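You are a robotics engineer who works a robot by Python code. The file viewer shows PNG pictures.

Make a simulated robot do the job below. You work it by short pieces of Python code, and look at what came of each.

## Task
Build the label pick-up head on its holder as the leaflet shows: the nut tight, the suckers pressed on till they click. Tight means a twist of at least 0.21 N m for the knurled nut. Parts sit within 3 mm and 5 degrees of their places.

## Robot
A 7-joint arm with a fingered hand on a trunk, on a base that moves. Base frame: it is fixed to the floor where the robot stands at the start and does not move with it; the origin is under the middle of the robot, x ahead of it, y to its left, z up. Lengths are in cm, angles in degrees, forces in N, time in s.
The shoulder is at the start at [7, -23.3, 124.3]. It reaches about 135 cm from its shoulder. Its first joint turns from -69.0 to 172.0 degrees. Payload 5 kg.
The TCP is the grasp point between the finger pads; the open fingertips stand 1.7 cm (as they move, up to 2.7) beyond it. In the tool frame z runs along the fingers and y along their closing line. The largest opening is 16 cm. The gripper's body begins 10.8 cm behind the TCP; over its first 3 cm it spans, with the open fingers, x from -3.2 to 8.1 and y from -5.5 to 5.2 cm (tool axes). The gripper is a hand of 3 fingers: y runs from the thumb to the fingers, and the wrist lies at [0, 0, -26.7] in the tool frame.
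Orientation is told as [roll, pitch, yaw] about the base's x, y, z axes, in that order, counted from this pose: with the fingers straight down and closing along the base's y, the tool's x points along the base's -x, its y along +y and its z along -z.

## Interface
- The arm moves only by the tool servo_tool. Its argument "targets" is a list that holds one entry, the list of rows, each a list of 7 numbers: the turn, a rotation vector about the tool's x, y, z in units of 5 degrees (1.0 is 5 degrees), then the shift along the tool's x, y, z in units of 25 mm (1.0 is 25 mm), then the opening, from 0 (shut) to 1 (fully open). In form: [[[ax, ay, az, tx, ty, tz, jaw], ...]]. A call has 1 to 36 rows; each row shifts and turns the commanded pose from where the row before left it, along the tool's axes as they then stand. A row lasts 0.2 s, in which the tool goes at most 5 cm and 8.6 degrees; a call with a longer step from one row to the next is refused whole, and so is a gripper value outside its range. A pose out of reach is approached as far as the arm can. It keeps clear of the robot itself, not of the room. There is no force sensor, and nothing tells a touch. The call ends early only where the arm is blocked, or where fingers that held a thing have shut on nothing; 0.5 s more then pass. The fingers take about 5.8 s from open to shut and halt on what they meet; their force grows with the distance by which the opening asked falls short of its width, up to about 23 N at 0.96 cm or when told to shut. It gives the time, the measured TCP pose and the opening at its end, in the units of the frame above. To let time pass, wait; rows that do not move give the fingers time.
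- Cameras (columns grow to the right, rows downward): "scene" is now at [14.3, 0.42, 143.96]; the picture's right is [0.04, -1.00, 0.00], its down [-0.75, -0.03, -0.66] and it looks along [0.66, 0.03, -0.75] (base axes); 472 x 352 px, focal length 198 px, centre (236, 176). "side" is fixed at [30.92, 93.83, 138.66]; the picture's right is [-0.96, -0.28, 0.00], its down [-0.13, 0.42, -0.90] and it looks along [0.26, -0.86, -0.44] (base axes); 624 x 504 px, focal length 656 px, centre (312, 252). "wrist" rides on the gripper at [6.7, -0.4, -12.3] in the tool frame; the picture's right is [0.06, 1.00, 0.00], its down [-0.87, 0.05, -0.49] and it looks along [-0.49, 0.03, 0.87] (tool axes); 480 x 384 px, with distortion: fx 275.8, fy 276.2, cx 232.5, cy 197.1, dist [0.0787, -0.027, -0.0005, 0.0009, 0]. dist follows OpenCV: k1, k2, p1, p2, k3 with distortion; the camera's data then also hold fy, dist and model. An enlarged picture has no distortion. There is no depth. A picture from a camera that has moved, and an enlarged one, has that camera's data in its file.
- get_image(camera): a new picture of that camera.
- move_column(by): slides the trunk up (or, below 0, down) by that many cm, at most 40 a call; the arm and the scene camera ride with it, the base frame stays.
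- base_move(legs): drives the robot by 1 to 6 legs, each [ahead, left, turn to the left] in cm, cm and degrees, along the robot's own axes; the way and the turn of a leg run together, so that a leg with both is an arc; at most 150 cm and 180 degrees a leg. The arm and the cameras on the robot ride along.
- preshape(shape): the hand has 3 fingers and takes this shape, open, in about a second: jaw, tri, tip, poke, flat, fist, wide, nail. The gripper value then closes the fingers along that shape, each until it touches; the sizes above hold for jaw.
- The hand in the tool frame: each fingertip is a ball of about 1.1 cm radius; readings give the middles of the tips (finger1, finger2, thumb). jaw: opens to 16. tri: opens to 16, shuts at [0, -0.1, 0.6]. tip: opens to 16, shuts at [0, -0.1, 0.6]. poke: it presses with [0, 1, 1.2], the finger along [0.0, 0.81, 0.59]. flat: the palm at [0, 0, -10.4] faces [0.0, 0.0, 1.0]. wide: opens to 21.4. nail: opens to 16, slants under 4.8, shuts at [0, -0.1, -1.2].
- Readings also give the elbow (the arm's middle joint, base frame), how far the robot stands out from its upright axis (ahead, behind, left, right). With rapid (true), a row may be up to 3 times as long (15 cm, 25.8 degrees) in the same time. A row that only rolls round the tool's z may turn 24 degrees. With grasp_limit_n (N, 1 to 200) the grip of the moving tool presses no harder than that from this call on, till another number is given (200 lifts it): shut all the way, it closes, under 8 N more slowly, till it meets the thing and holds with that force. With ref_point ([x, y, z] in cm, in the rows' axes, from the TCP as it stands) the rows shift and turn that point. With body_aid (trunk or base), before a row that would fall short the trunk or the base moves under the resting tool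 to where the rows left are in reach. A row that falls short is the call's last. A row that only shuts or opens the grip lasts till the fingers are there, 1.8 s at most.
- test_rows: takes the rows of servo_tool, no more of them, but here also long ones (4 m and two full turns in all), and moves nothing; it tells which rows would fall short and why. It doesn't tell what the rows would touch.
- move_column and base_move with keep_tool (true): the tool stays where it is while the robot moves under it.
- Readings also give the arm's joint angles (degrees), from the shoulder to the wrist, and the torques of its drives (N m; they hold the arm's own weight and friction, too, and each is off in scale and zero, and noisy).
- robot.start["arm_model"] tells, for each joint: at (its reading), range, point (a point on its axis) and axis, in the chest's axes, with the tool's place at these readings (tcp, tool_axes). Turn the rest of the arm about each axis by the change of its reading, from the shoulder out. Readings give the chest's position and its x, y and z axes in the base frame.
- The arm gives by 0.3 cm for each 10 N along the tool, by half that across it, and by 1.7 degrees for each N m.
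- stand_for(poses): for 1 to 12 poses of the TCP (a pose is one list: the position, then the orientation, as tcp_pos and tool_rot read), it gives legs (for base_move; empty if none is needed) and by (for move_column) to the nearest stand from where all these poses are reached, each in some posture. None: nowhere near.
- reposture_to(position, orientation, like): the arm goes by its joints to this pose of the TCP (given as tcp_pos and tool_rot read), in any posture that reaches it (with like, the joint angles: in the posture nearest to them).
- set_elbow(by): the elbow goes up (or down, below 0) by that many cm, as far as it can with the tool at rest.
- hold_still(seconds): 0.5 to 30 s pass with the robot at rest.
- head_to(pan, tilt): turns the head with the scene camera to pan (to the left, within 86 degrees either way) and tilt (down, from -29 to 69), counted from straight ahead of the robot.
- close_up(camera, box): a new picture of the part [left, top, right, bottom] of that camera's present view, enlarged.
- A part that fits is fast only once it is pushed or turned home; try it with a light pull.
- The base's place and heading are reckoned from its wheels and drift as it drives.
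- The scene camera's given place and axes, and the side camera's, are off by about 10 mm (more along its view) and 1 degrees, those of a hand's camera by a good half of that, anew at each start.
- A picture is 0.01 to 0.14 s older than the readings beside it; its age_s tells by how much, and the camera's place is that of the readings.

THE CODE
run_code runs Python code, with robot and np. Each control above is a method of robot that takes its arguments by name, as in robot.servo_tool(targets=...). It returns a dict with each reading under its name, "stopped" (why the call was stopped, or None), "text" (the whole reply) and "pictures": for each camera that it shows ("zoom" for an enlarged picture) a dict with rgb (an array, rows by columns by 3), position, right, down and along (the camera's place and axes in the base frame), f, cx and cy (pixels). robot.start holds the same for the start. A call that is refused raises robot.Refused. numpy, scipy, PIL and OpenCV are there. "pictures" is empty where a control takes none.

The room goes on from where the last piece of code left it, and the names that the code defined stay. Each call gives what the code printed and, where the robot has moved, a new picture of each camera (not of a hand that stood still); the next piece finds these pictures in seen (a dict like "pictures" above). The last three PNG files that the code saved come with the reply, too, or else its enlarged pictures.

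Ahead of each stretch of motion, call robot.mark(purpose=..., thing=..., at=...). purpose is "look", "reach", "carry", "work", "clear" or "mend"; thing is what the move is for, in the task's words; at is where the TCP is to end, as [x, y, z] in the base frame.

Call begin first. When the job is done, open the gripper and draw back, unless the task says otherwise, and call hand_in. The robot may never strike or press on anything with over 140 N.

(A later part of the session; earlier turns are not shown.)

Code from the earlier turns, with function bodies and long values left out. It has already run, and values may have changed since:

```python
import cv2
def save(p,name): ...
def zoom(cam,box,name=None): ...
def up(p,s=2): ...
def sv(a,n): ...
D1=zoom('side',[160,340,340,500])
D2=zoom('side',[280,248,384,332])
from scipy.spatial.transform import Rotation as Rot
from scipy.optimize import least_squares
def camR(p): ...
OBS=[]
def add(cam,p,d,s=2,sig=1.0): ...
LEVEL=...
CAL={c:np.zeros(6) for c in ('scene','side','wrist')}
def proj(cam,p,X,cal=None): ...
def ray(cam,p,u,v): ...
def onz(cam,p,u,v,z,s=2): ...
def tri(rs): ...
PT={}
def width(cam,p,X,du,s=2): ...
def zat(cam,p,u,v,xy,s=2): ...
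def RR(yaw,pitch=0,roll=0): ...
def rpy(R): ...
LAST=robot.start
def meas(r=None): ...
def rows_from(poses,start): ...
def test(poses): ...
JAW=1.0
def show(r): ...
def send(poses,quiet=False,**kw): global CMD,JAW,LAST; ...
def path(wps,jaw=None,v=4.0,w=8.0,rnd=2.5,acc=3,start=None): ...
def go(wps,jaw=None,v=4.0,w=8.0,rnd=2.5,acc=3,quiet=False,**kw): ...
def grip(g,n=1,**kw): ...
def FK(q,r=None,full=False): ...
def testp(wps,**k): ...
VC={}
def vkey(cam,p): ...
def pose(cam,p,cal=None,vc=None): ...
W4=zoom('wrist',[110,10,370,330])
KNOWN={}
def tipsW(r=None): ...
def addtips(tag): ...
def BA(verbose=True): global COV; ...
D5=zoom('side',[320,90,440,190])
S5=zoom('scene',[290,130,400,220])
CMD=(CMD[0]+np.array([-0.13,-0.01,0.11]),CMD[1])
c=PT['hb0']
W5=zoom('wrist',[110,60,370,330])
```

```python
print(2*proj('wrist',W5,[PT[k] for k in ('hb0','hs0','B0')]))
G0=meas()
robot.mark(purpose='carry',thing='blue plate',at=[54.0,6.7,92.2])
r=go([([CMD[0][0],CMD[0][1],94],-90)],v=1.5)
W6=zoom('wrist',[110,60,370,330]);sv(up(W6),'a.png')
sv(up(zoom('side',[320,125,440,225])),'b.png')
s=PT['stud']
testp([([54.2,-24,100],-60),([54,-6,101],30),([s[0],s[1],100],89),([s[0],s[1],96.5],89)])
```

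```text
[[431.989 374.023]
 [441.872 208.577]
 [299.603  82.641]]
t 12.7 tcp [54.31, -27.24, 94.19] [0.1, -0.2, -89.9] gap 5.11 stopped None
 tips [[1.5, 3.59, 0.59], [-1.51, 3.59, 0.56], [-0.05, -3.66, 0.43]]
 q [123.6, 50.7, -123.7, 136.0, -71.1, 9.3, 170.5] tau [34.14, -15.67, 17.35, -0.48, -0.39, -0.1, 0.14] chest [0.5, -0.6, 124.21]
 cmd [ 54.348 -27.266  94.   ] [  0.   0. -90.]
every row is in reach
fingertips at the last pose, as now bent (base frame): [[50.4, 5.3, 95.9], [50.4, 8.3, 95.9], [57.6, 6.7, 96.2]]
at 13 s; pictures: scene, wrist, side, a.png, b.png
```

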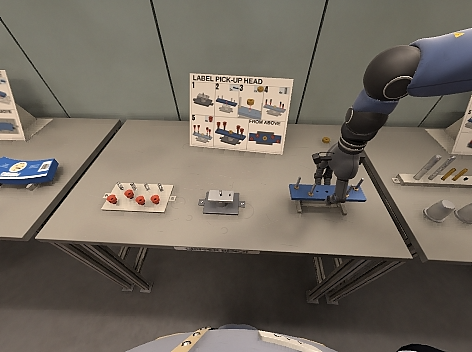

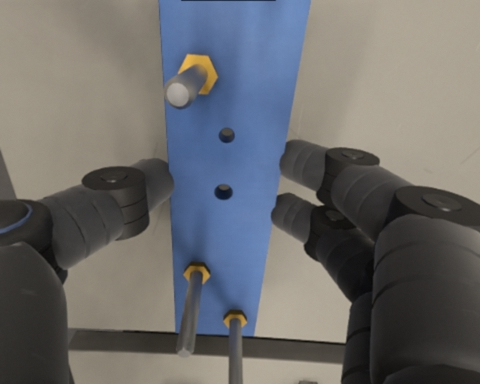

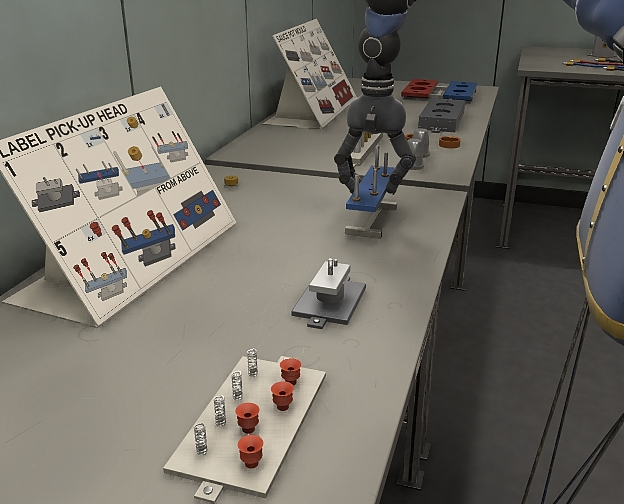

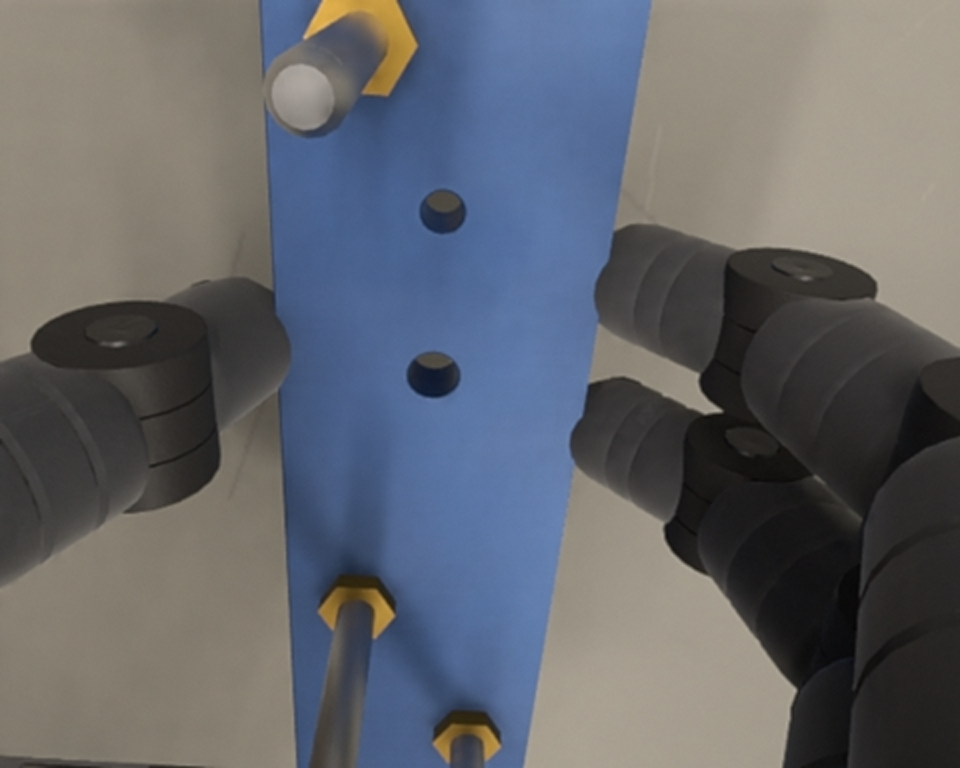

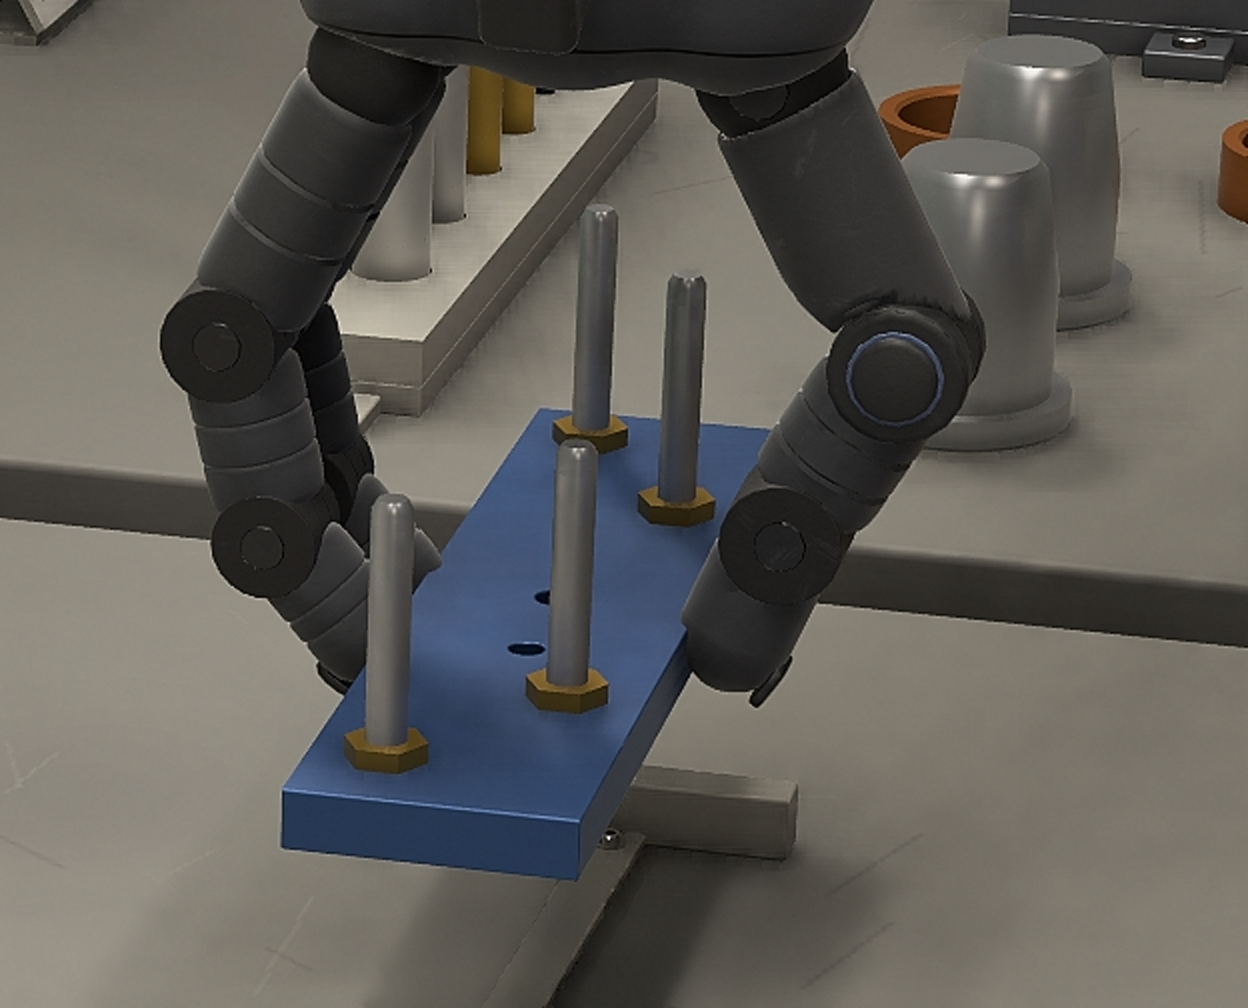

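```python
PL={k:G0[1].T@(PT[k]-G0[0]) for k in ('hb0','hs0','A0','B0','C0','D0','pFL','pFR','pNL','pNR')}
Rt=RR(89.0); t=s-Rt@PL['hb0']
r=go([([54.2,-24,98.5],-65),([54,-6,100],35),([t[0],t[1],99],88),([t[0],t[1],95.3],89)],w=7)
def mk(a,cam,p,pts,col=(0,255,0),s=2):
    a=a.copy()
    for X in pts:
        u,v=s*proj(cam,p,X)-0.5; cv2.drawMarker(a,(int(round(u)),int(round(v))),col,cv2.MARKER_CROSS,9,1)
    return a
p,R=meas(); pp=[p+R@x for x in PL.values()]
W7=zoom('wrist',[110,10,370,330]);sv(mk(up(W7),'wrist',W7,pp+[PT['stud'],PT['pin']]),'a.png')
D7=zoom('side',[265,180,395,330]);sv(mk(up(D7),'side',D7,pp+[PT['stud'],PT['pin'],PT['hbL']]),'b.png')
S7=zoom('scene',[172,150,274,226]);sv(mk(up(S7),'scene',S7,pp+[PT['stud'],PT['pin'],PT['hbL']]),'c.png')
```

```text
t: 14.3
tcp_pos: [54.13, -21.89, 98.69]
tool_rot: [0.0, 0.1, -53.9]
finger_gap: 3.7
shape: jaw
fingertips: [[1.43, 2.82, 0.6], [-1.55, 2.69, 0.51], [0.02, -2.8, 0.45]]
joint angles: [126.9, 44.9, -120.4, 136.4, -69.9, 15.2, 141.1]
joint torques: [32.53, -13.08, 15.3, -1.86, -0.21, -0.01, 0.17]
elbow: [41.8, -60.64, 147.84]
joints allow a turn about the tool's z of: [30.0, -310.0]
trunk travel left (down, up): [-63.2, 30.8]
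robot x, y, heading: [-0.23, -0.35, -0.0]
stands out: [62.0, 28.0, 28.0, 70.7]
chest position: [0.51, -0.47, 124.23]
chest axes: [[1.0, -0.0002, -0.0038], [0.0002, 1.0, 0.0037], [0.0038, -0.0037, 1.0]]
head pan, tilt: [2.3, 48.4]
stopped in row 7: the held thing left the tool; the commanded pose is now the measured one
t 14.3 tcp [54.13, -21.89, 98.69] [0.0, 0.1, -53.9] gap 3.7 stopped stopped in row 7: the held thing left the tool; the commanded pose is now the measured one
 tips [[1.43, 2.82, 0.6], [-1.55, 2.69, 0.51], [0.02, -2.8, 0.45]]
 q [126.9, 44.9, -120.4, 136.4, -69.9, 15.2, 141.1] tau [32.53, -13.08, 15.3, -1.86, -0.21, -0.01, 0.17] chest [0.51, -0.47, 124.23]
 cmd [53.997  6.509 95.3  ] [ 0.  0. 89.]
at 15 s; pictures: scene, wrist, side, a.png, b.png, c.png
```

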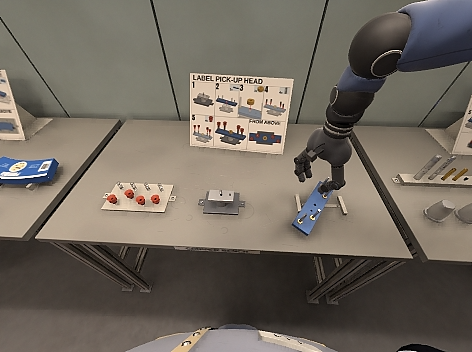

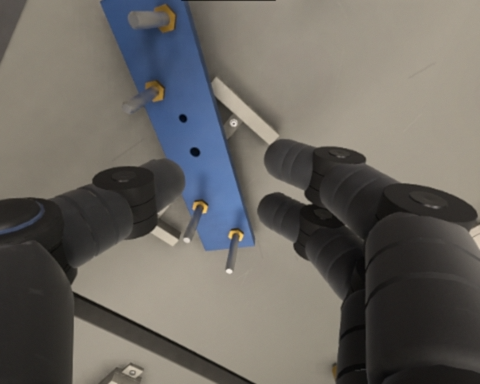

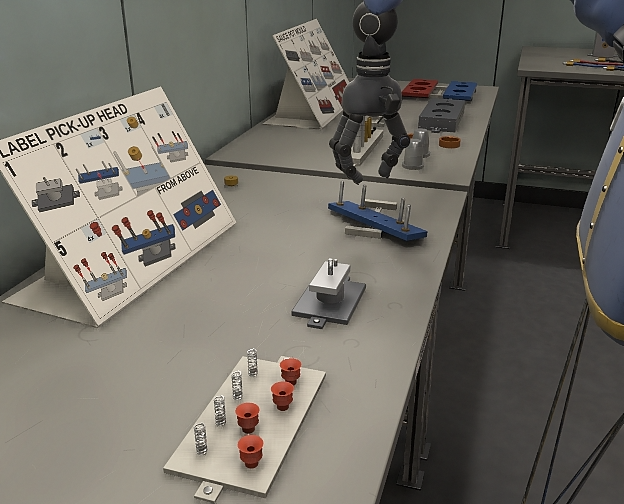

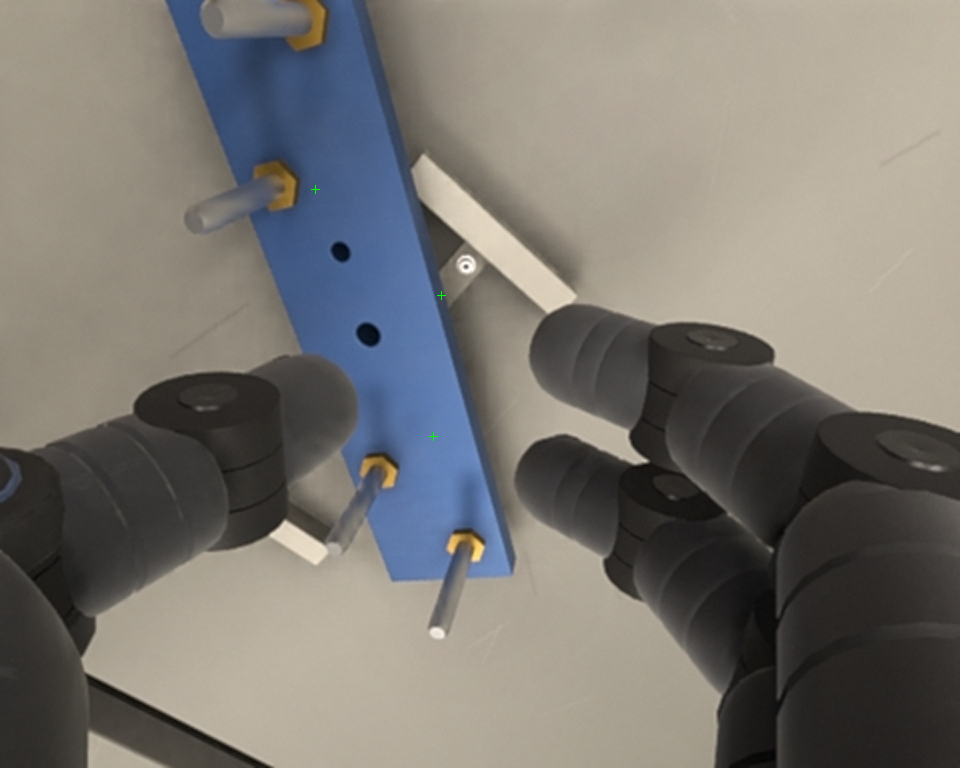

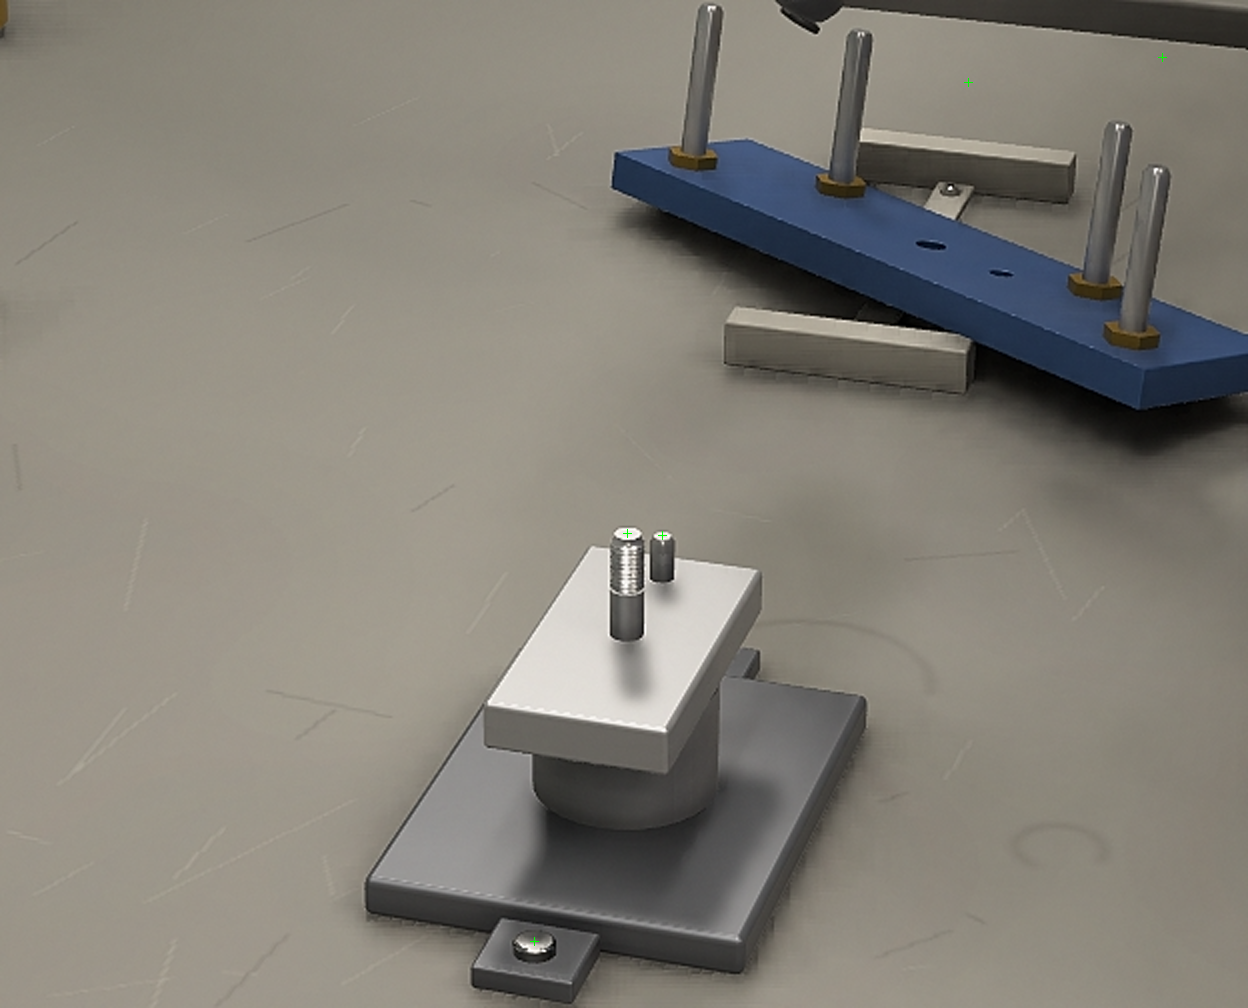

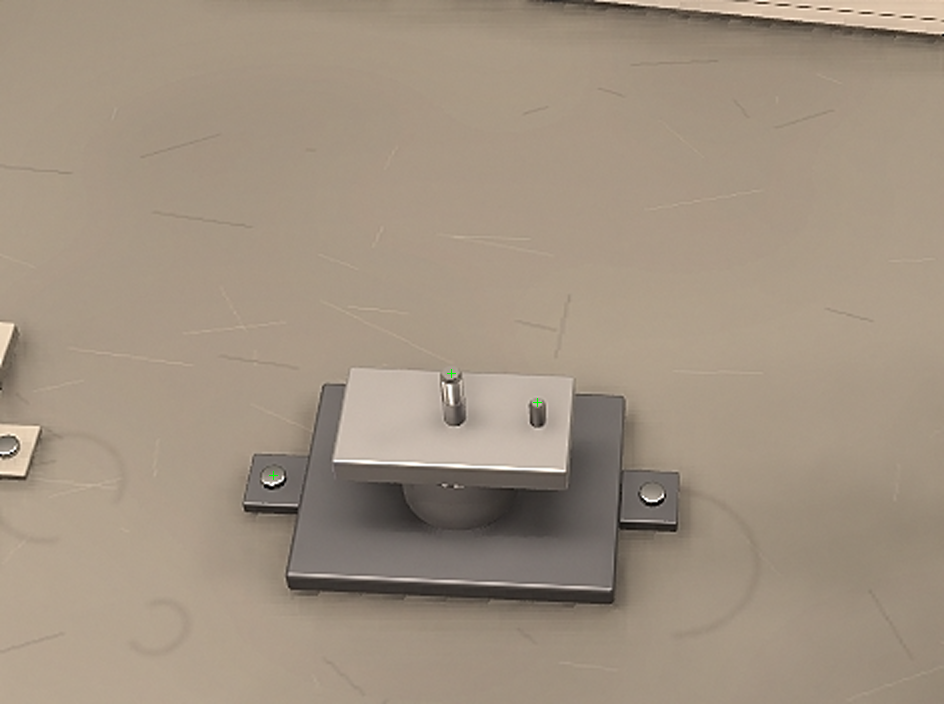

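```python
CMD=meas()
def send(poses,quiet=False,**kw):
    global LAST,CMD,JAW
    for i in range(0,len(poses),36):
        ch=poses[i:i+36]
        r=robot.servo_tool(targets=[rows_from(ch,CMD)],**kw); LAST=r
        CMD=(np.array(ch[-1][0],float),ch[-1][1]); JAW=ch[-1][2]
        if r['stopped']:
            CMD=meas(); break
    if not quiet or r['stopped']: show(r); print(' cmd',CMD[0],rpy(CMD[1]))
    return r
D8=zoom('side',[318,160,438,256]);sv(up(D8),'a.png')
S8=zoom('scene',[275,172,365,240]);sv(up(S8),'b.png')
sv(up(zoom('side',[318,100,438,196])),'c.png')
```

```text
at 15 s; pictures: a.png, b.png, c.png
```

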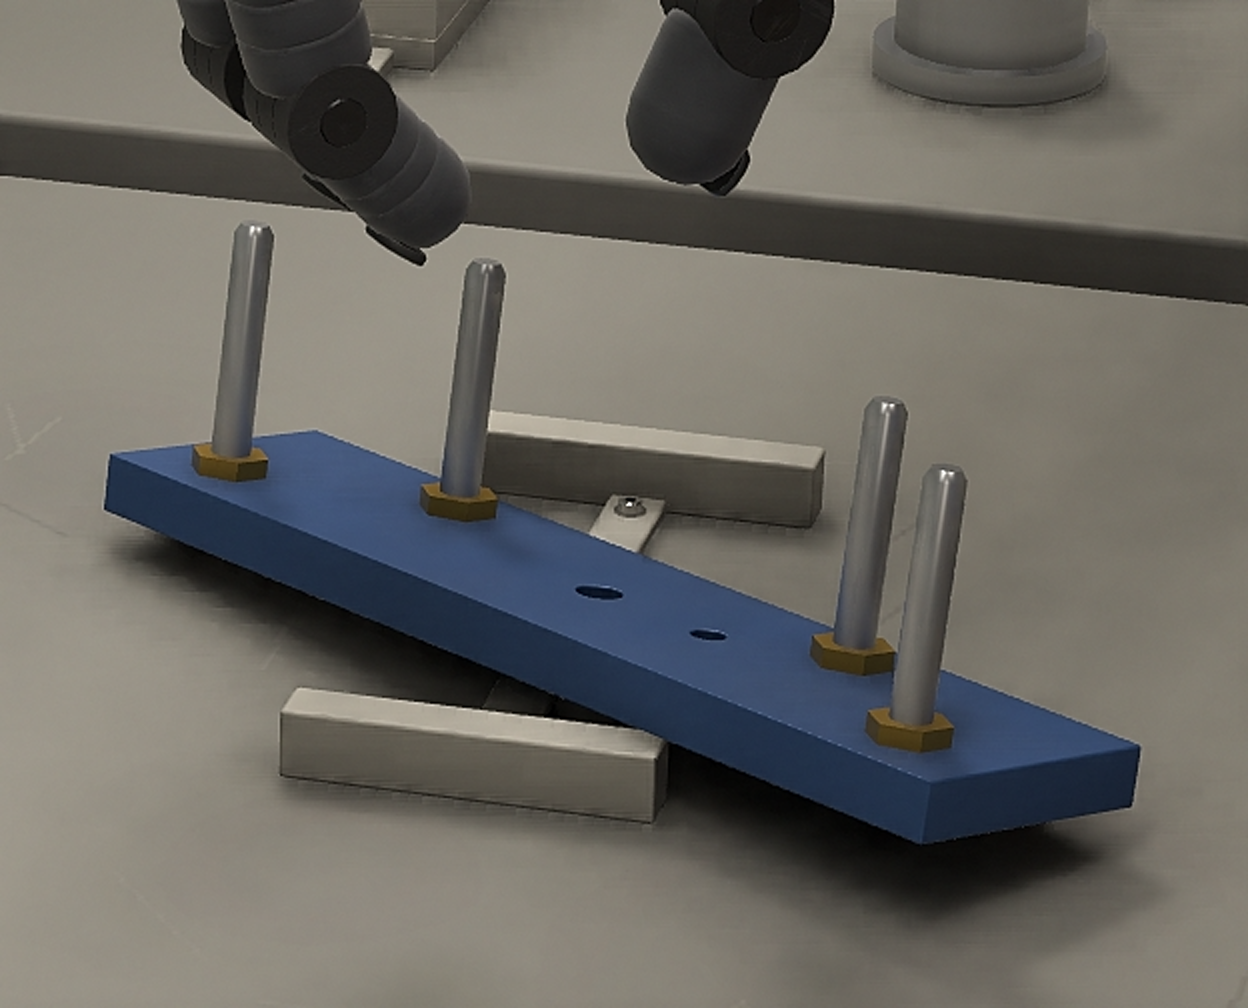

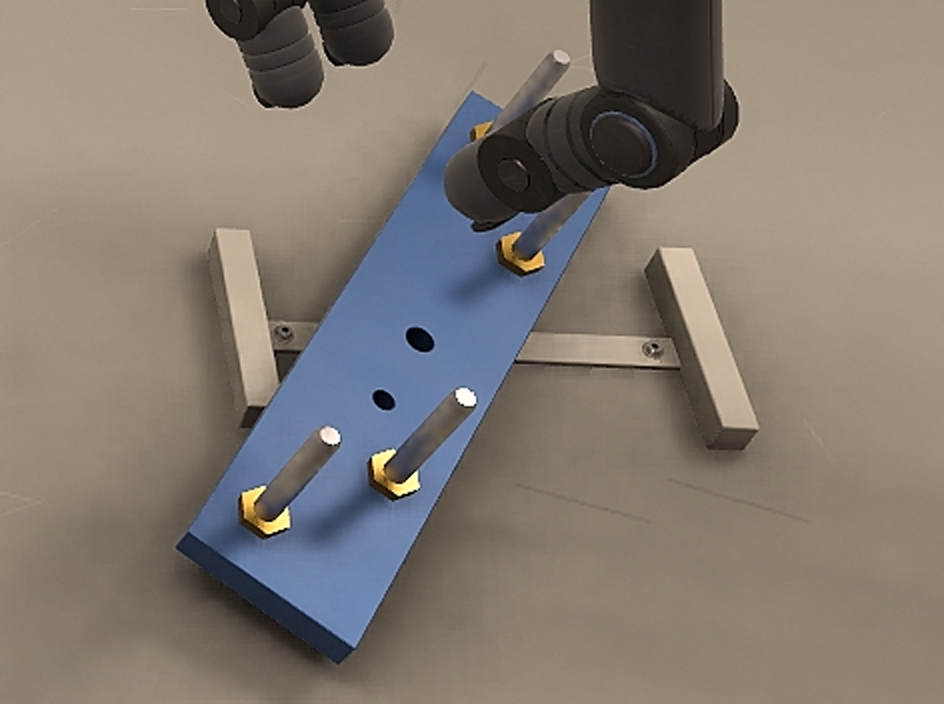

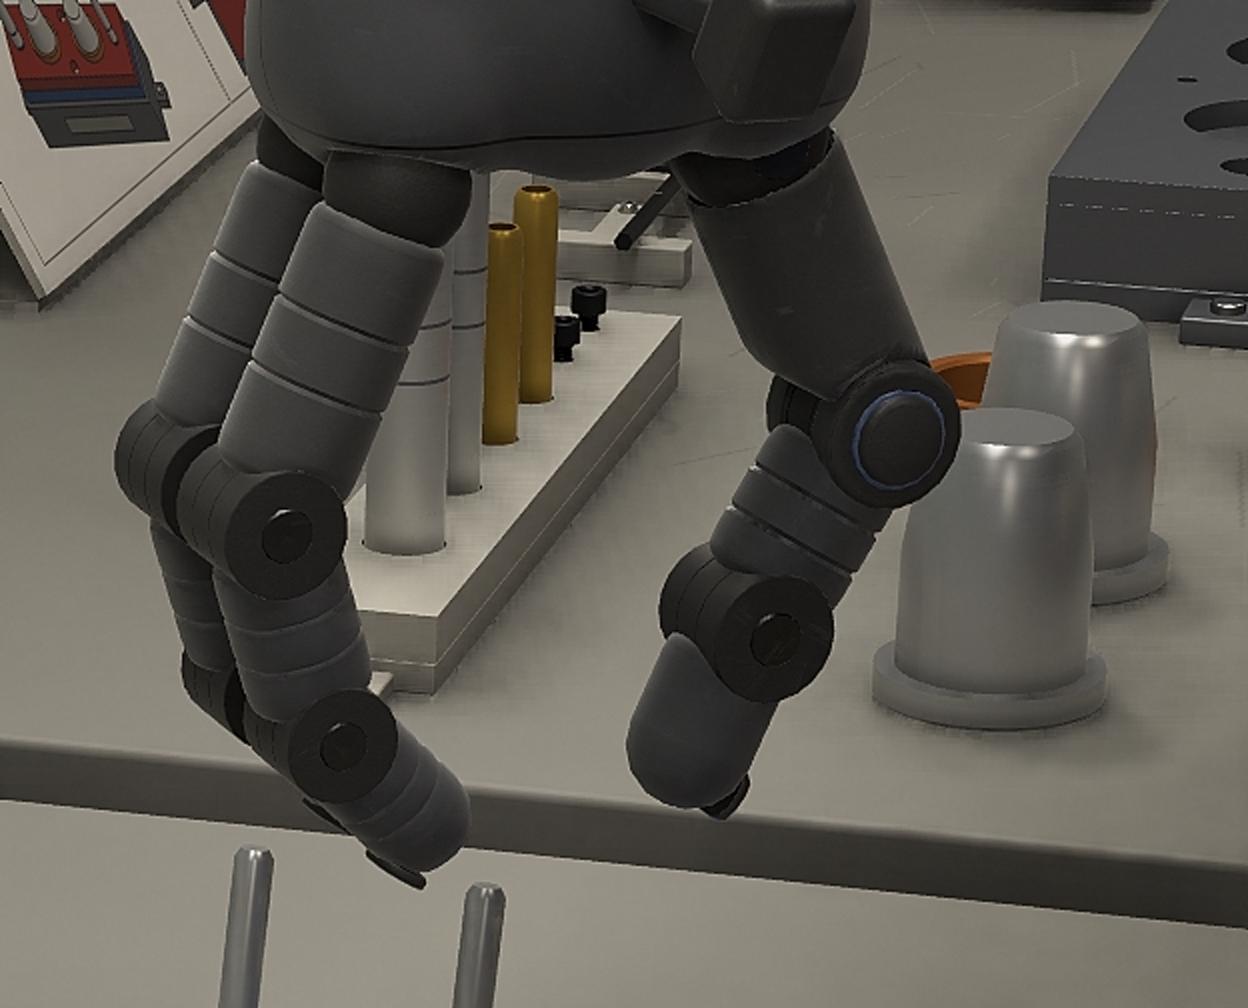

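```python
d=(PT['pFL']+PT['pNL']-PT['pFR']-PT['pNR']); yaw0=-90-np.degrees(np.arctan2(d[0],d[1])); print(yaw0)
PM={k.rstrip('0'):RR(yaw0).T@(PT[k]-PT['hb0']) for k in ('hb0','hs0','A0','B0','C0','D0','pFL','pFR','pNL','pNR')}
print(PM)
def fitpose(obs,p0,R0_,model=None):
    model=model or PM
    def f(x):
        R=Rot.from_rotvec(np.radians(x[3:])).as_matrix()@R0_; r=[]
        for cam,p,dd in obs:
            for k,uv in dd.items(): r+=list(2*proj(cam,p,x[:3]+R@model[k])-uv)
        return np.array(r)
    s_=least_squares(f,np.r_[p0,0,0,0]); print('res',s_.fun.round(1))
    return s_.x[:3],Rot.from_rotvec(np.radians(s_.x[3:])).as_matrix()@R0_
ob=[('side',D8,dict(D=(254,226),C=(486,263),B=(887,402),A=(945,469),hb=(599,592),hs=(708,634),pFR=(110,454),pNR=(315,431),pFL=(929,782),pNL=(1140,746))),
('scene',S8,dict(D=(561,57),A=(330,436),B=(465,397),hb=(420,339),hs=(384,400),pFL=(189,532),pNL=(356,649),pFR=(472,91))),
('wrist',W7,dict(hb=(368,335),hs=(341,252),D=(437,633),pFR=(509,576),pNR=(392,581)))]
pc,Rc=fitpose(ob,[53,-25,88],RR(-35))
print(pc,rpy(Rc))
for k in ('pFL','pFR','pNL','pNR'): print(k,pc+Rc@PM[k],pc+Rc@(PM[k]+[0,0,1.13]))
print('table',zat('side',D1,724,997,PT['tNL']),zat('side',D2,812,922,PT['bNL']))
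for uv in ((216,229),(248,230),(246,406),(659,248),(692,249),(721,428),(760,429)): print(onz('scene',S8,*uv,87.6))
print('plate thick',[ (k,2*proj('side',D8,pc+Rc@(PM[k]+[0,0,1.13]))) for k in ('pFL','pNL','pFR')])
```

```text
-91.20592910329957
{'hb': array([0., 0., 0.]), 'hs': array([ 2.995,  0.   , -0.003]), 'A': array([ 9.524,  1.304, -5.069]), 'B': array([ 5.503, -1.282, -5.069]), 'C': array([-5.52 , -1.262, -5.071]), 'D': array([-9.513,  1.316, -5.07 ]), 'pFL': array([11.459,  2.764,  0.009]), 'pFR': array([-11.472,   2.767,   0.001]), 'pNL': array([11.477, -2.776, -0.001]), 'pNR': array([-11.459,  -2.779,  -0.003])}
res [ 0.9 -1.8  0.1 -0.3  0.8 -0.2  2.   0.   0.2  0.7 -0.2  1.2  0.1 -1.1  2.9 -0.1 -1.2 -0.4  1.6  1.6  4.1  0.3 -0.3 -0.3  1.   0.8  2.   0.1  1.3 -0.7  0.6
 -2.8 -2.  -0.9  4.8 -0.2  1.1  2.3 -0.4  3.9 14.  -4.2  4.  -8.1  0.9 -2.2]
[ 53.125 -25.041  88.142] [  8.61    2.385 -35.831]
pFL [ 45.457 -16.132  89.024] [ 45.519 -15.968  87.908]
pFR [ 64.034 -29.543  88.078] [ 64.095 -29.378  86.961]
pNL [ 42.208 -20.543  88.205] [ 42.269 -20.379  87.089]
pNR [ 60.785 -33.961  87.252] [ 60.846 -33.797  86.136]
table [49.846 47.597 86.209] [49.639 12.656 86.21 ]
[ 57.832 -19.261  87.6  ]
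[ 57.824 -20.353  87.6  ]
[ 50.735 -19.049  87.6  ]
[ 57.499 -34.218  87.6  ]
[ 57.492 -35.328  87.6  ]
[ 50.403 -33.989  87.6  ]
[ 50.405 -35.213  87.6  ]
plate thick [('pFL', array([918.882, 842.318])), ('pNL', array([1132.342,  806.757])), ('pFR', array([104.375, 507.128]))]
at 15 s; pictures: none, as the robot has not moved
```

```python
def circ(a,cam,p,X,rad,col=(0,255,0),s=2):
    o,R=pose(cam,p);u,v=s*proj(cam,p,X)-0.5
    cv2.circle(a,(int(round(u)),int(round(v))),int(round(s*p['f']*rad/((X-o)@R[:,2]))),col,1); return a
D9=zoom('side',[335,140,405,195]);a=up(D9)
for X in tipsW(): circ(a,'side',D9,X,1.1)
a=mk(a,'side',D9,tipsW());sv(a,'a.png')
S9=zoom('scene',[290,160,350,205]);a=up(S9)
for X in tipsW(): circ(a,'scene',S9,X,1.1)
a=mk(a,'scene',S9,tipsW());sv(a,'b.png')
print(tipsW())
print('table edge',onz('scene',seen['scene'],300,253,86.21,s=1),'strip',onz('scene',S8,600,336,86.5),onz('scene',S8,600,362,86.5))
```

```text
[[ 55.565 -19.072  98.092]
 [ 57.216 -21.557  98.177]
 [ 51.855 -23.523  98.24 ]]
table edge [ 37.34 -17.56  86.21] strip [ 54.574 -31.773  86.5  ] [ 53.53  -31.473  86.5  ]
at 15 s; pictures: a.png, b.png
```

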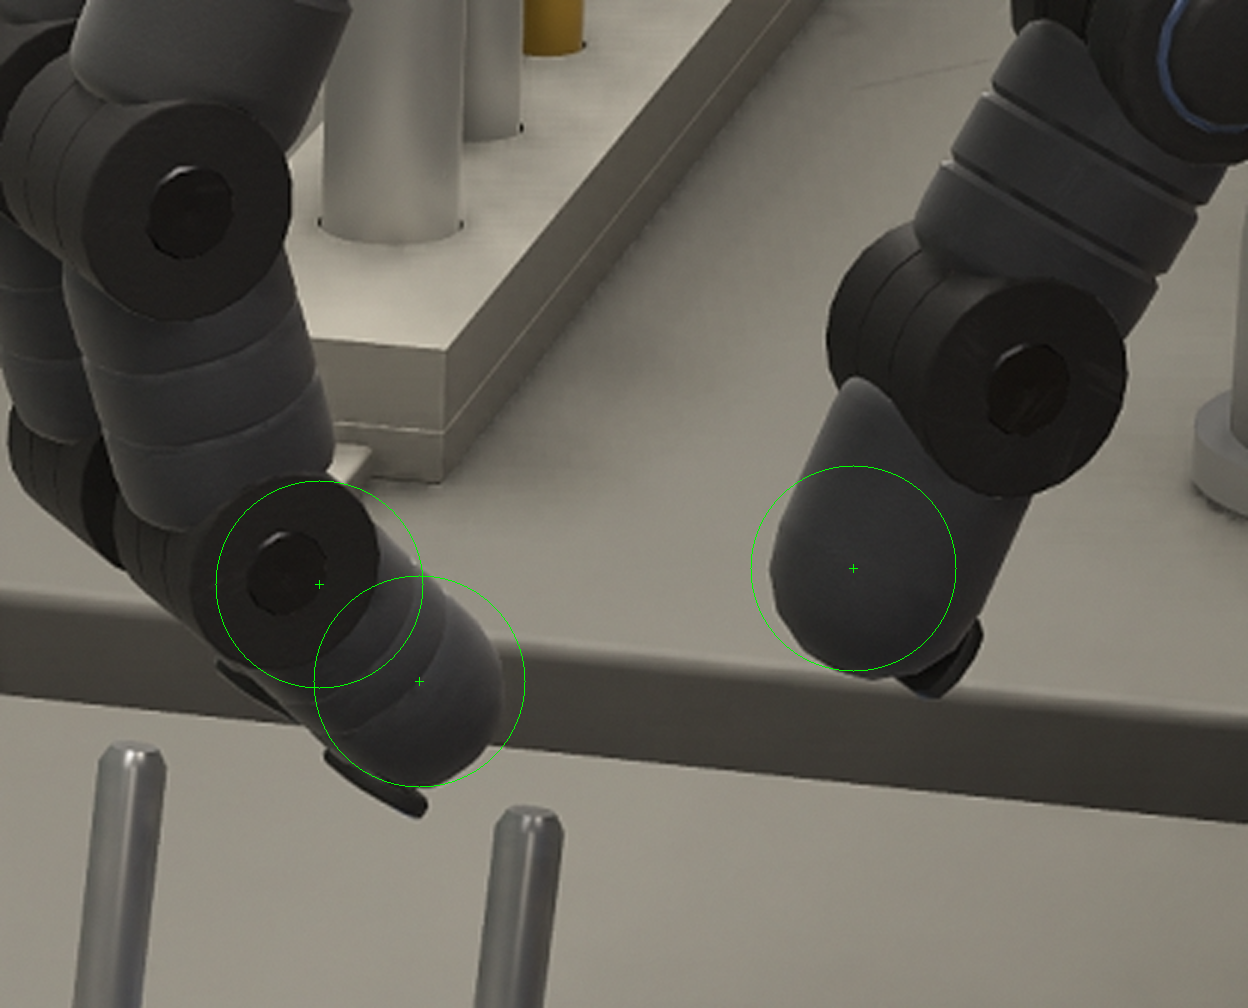

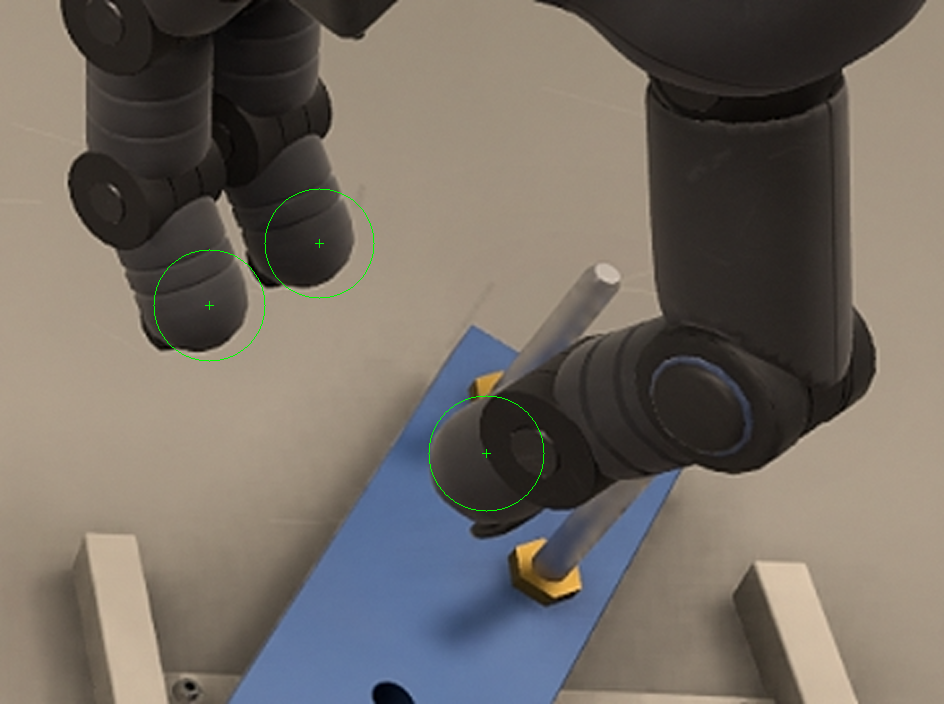

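```python
tg=pc+Rc@np.array([-0.8,0.1,-0.27])
robot.mark(purpose='mend',thing='blue plate',at=list(tg))
r=go([(tg-Rc[:,2]*6,Rc),(tg-Rc[:,2]*2,Rc)],jaw=0.42,v=2.0,w=5)
W8=zoom('wrist',[110,40,370,360]);sv(mk(up(W8),'wrist',W8,[pc+Rc@x for x in PM.values()]),'a.png')
print({k:2*proj('wrist',W8,pc+Rc@x) for k,x in PM.items()})
D8b=zoom('side',[318,160,438,256]);sv(up(D8b),'b.png')
```

```text
t 17.0 tcp [53.8, -25.75, 90.44] [8.5, 2.2, -36.0] gap 6.7 stopped None
 tips [[1.52, 4.39, 0.6], [-1.48, 4.39, 0.63], [0.03, -4.54, 0.51]]
 q [119.1, 56.9, -123.6, 137.7, -64.4, 2.6, 113.5] tau [29.76, -15.07, 16.28, 1.23, 0.37, -0.27, 0.13] chest [0.41, -0.65, 124.37]
 cmd [ 53.708 -25.76   90.366] [  8.61    2.385 -35.831]
{'hb': array([437.138, 278.677]), 'hs': array([443.223, 143.929]), 'A': array([ 590.354, -445.321]), 'B': array([337.217,   4.538]), 'C': array([353.862, 618.223]), 'D': array([467.15, 742.99]), 'pFL': array([ 653.769, -430.871]), 'pFR': array([509.693, 628.418]), 'pNL': array([ 282.557, -464.267]), 'pNR': array([332.58 , 619.565])}
at 17 s; pictures: scene, wrist, side, a.png, b.png
```

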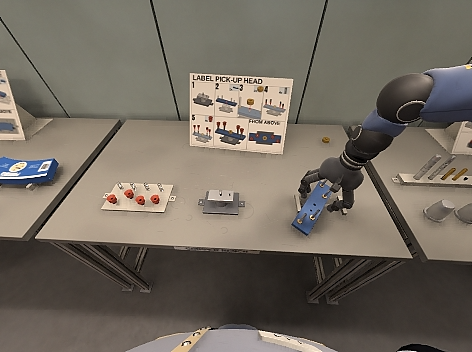

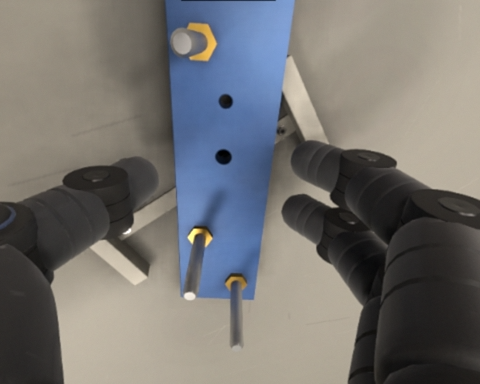

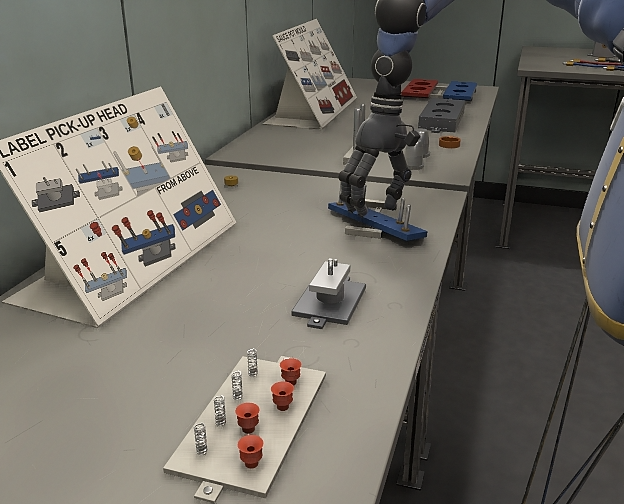

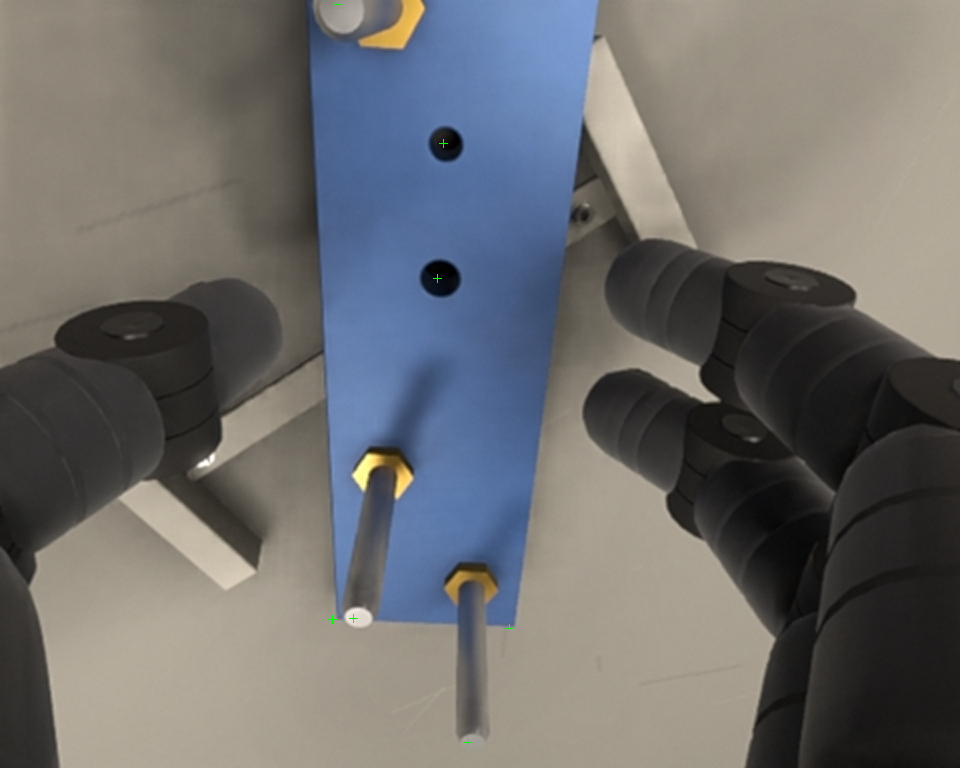

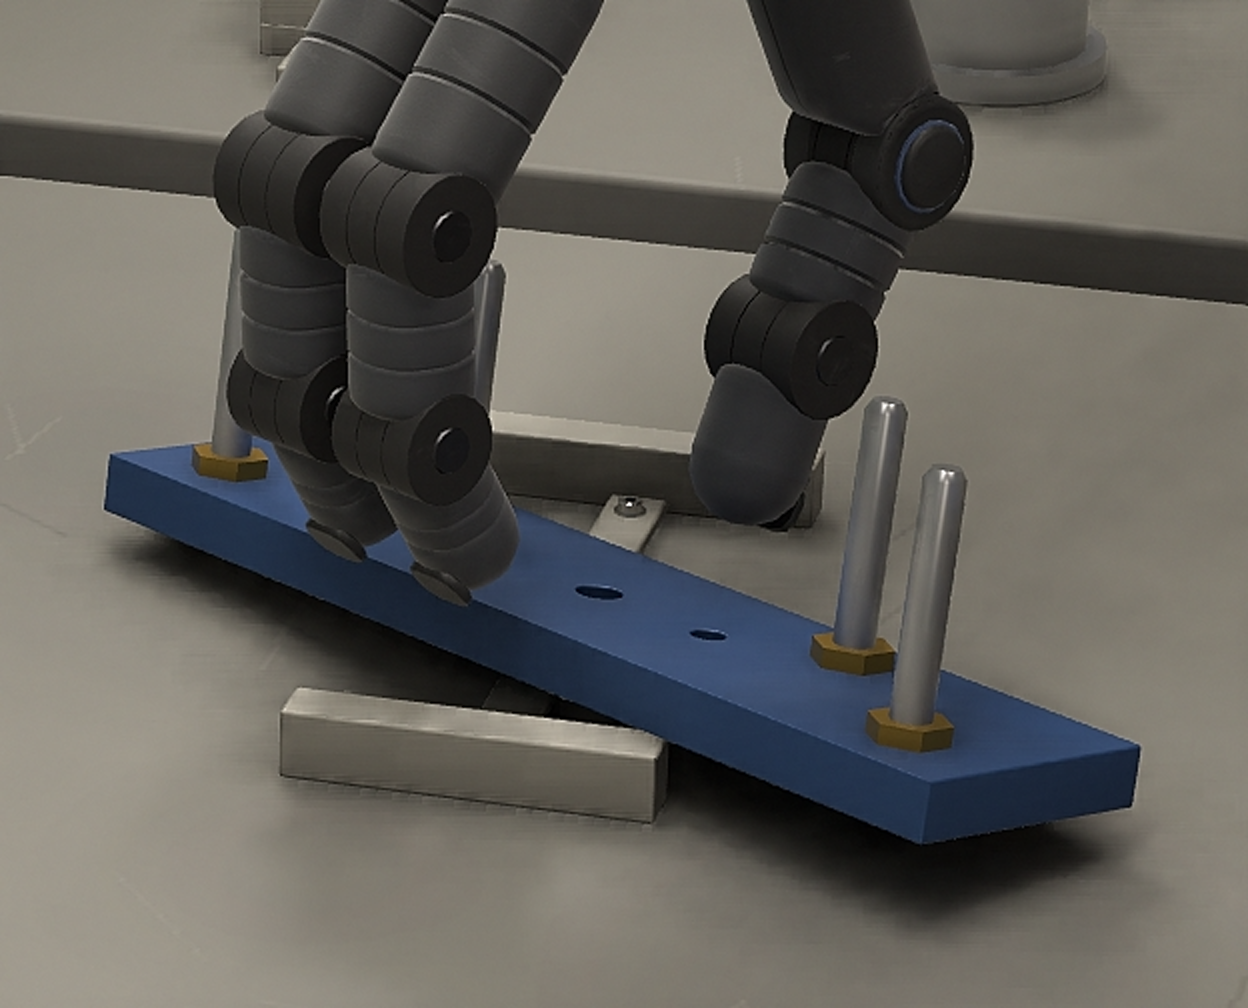

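```python
r=go([(tg+[-0.04,0.04,-0.1],Rc)],v=0.8,acc=2)
r=grip(0.0,n=2)
W9=zoom('wrist',[110,40,370,360]);sv(mk(up(W9),'wrist',W9,[pc+Rc@x for x in PM.values()]),'a.png')
D8b=zoom('side',[318,160,438,256]);sv(mk(up(D8b),'side',D8b,[pc+Rc@x for x in PM.values()]),'b.png')
print((tipsW()-pc)@Rc, tipsW())
```

```text
t 18.6 tcp [53.87, -25.54, 88.46] [8.4, 2.2, -36.0] gap 6.7 stopped None
 tips [[1.52, 4.39, 0.6], [-1.48, 4.39, 0.63], [0.03, -4.54, 0.51]]
 q [116.8, 56.3, -123.9, 137.2, -63.6, 0.3, 113.1] tau [28.18, -13.97, 14.75, 1.77, 0.34, -0.15, 0.19] chest [0.39, -0.61, 124.37]
 cmd [ 53.777 -25.429  88.291] [  8.61    2.385 -35.831]
t 20.0 tcp [53.8, -25.67, 88.36] [8.4, 2.2, -36.0] gap 5.14 stopped None
 tips [[1.48, 3.52, 0.62], [-1.45, 3.56, 0.61], [0.03, -3.66, 0.37]]
 q [116.7, 56.3, -123.9, 137.2, -63.5, 0.2, 113.1] tau [30.44, -13.3, 15.83, 1.86, 0.83, -0.41, 0.09] chest [0.39, -0.62, 124.37]
 cmd [ 53.777 -25.429  88.291] [  8.61    2.385 -35.831]
[[ 0.564  3.446  0.368]
 [-2.366  3.479  0.347]
 [-0.868 -3.736  0.087]] [[ 54.701 -21.908  88.318]
 [ 57.092 -23.598  88.221]
 [ 51.651 -28.518  87.461]]
at 20 s; pictures: scene, wrist, side, a.png, b.png
```

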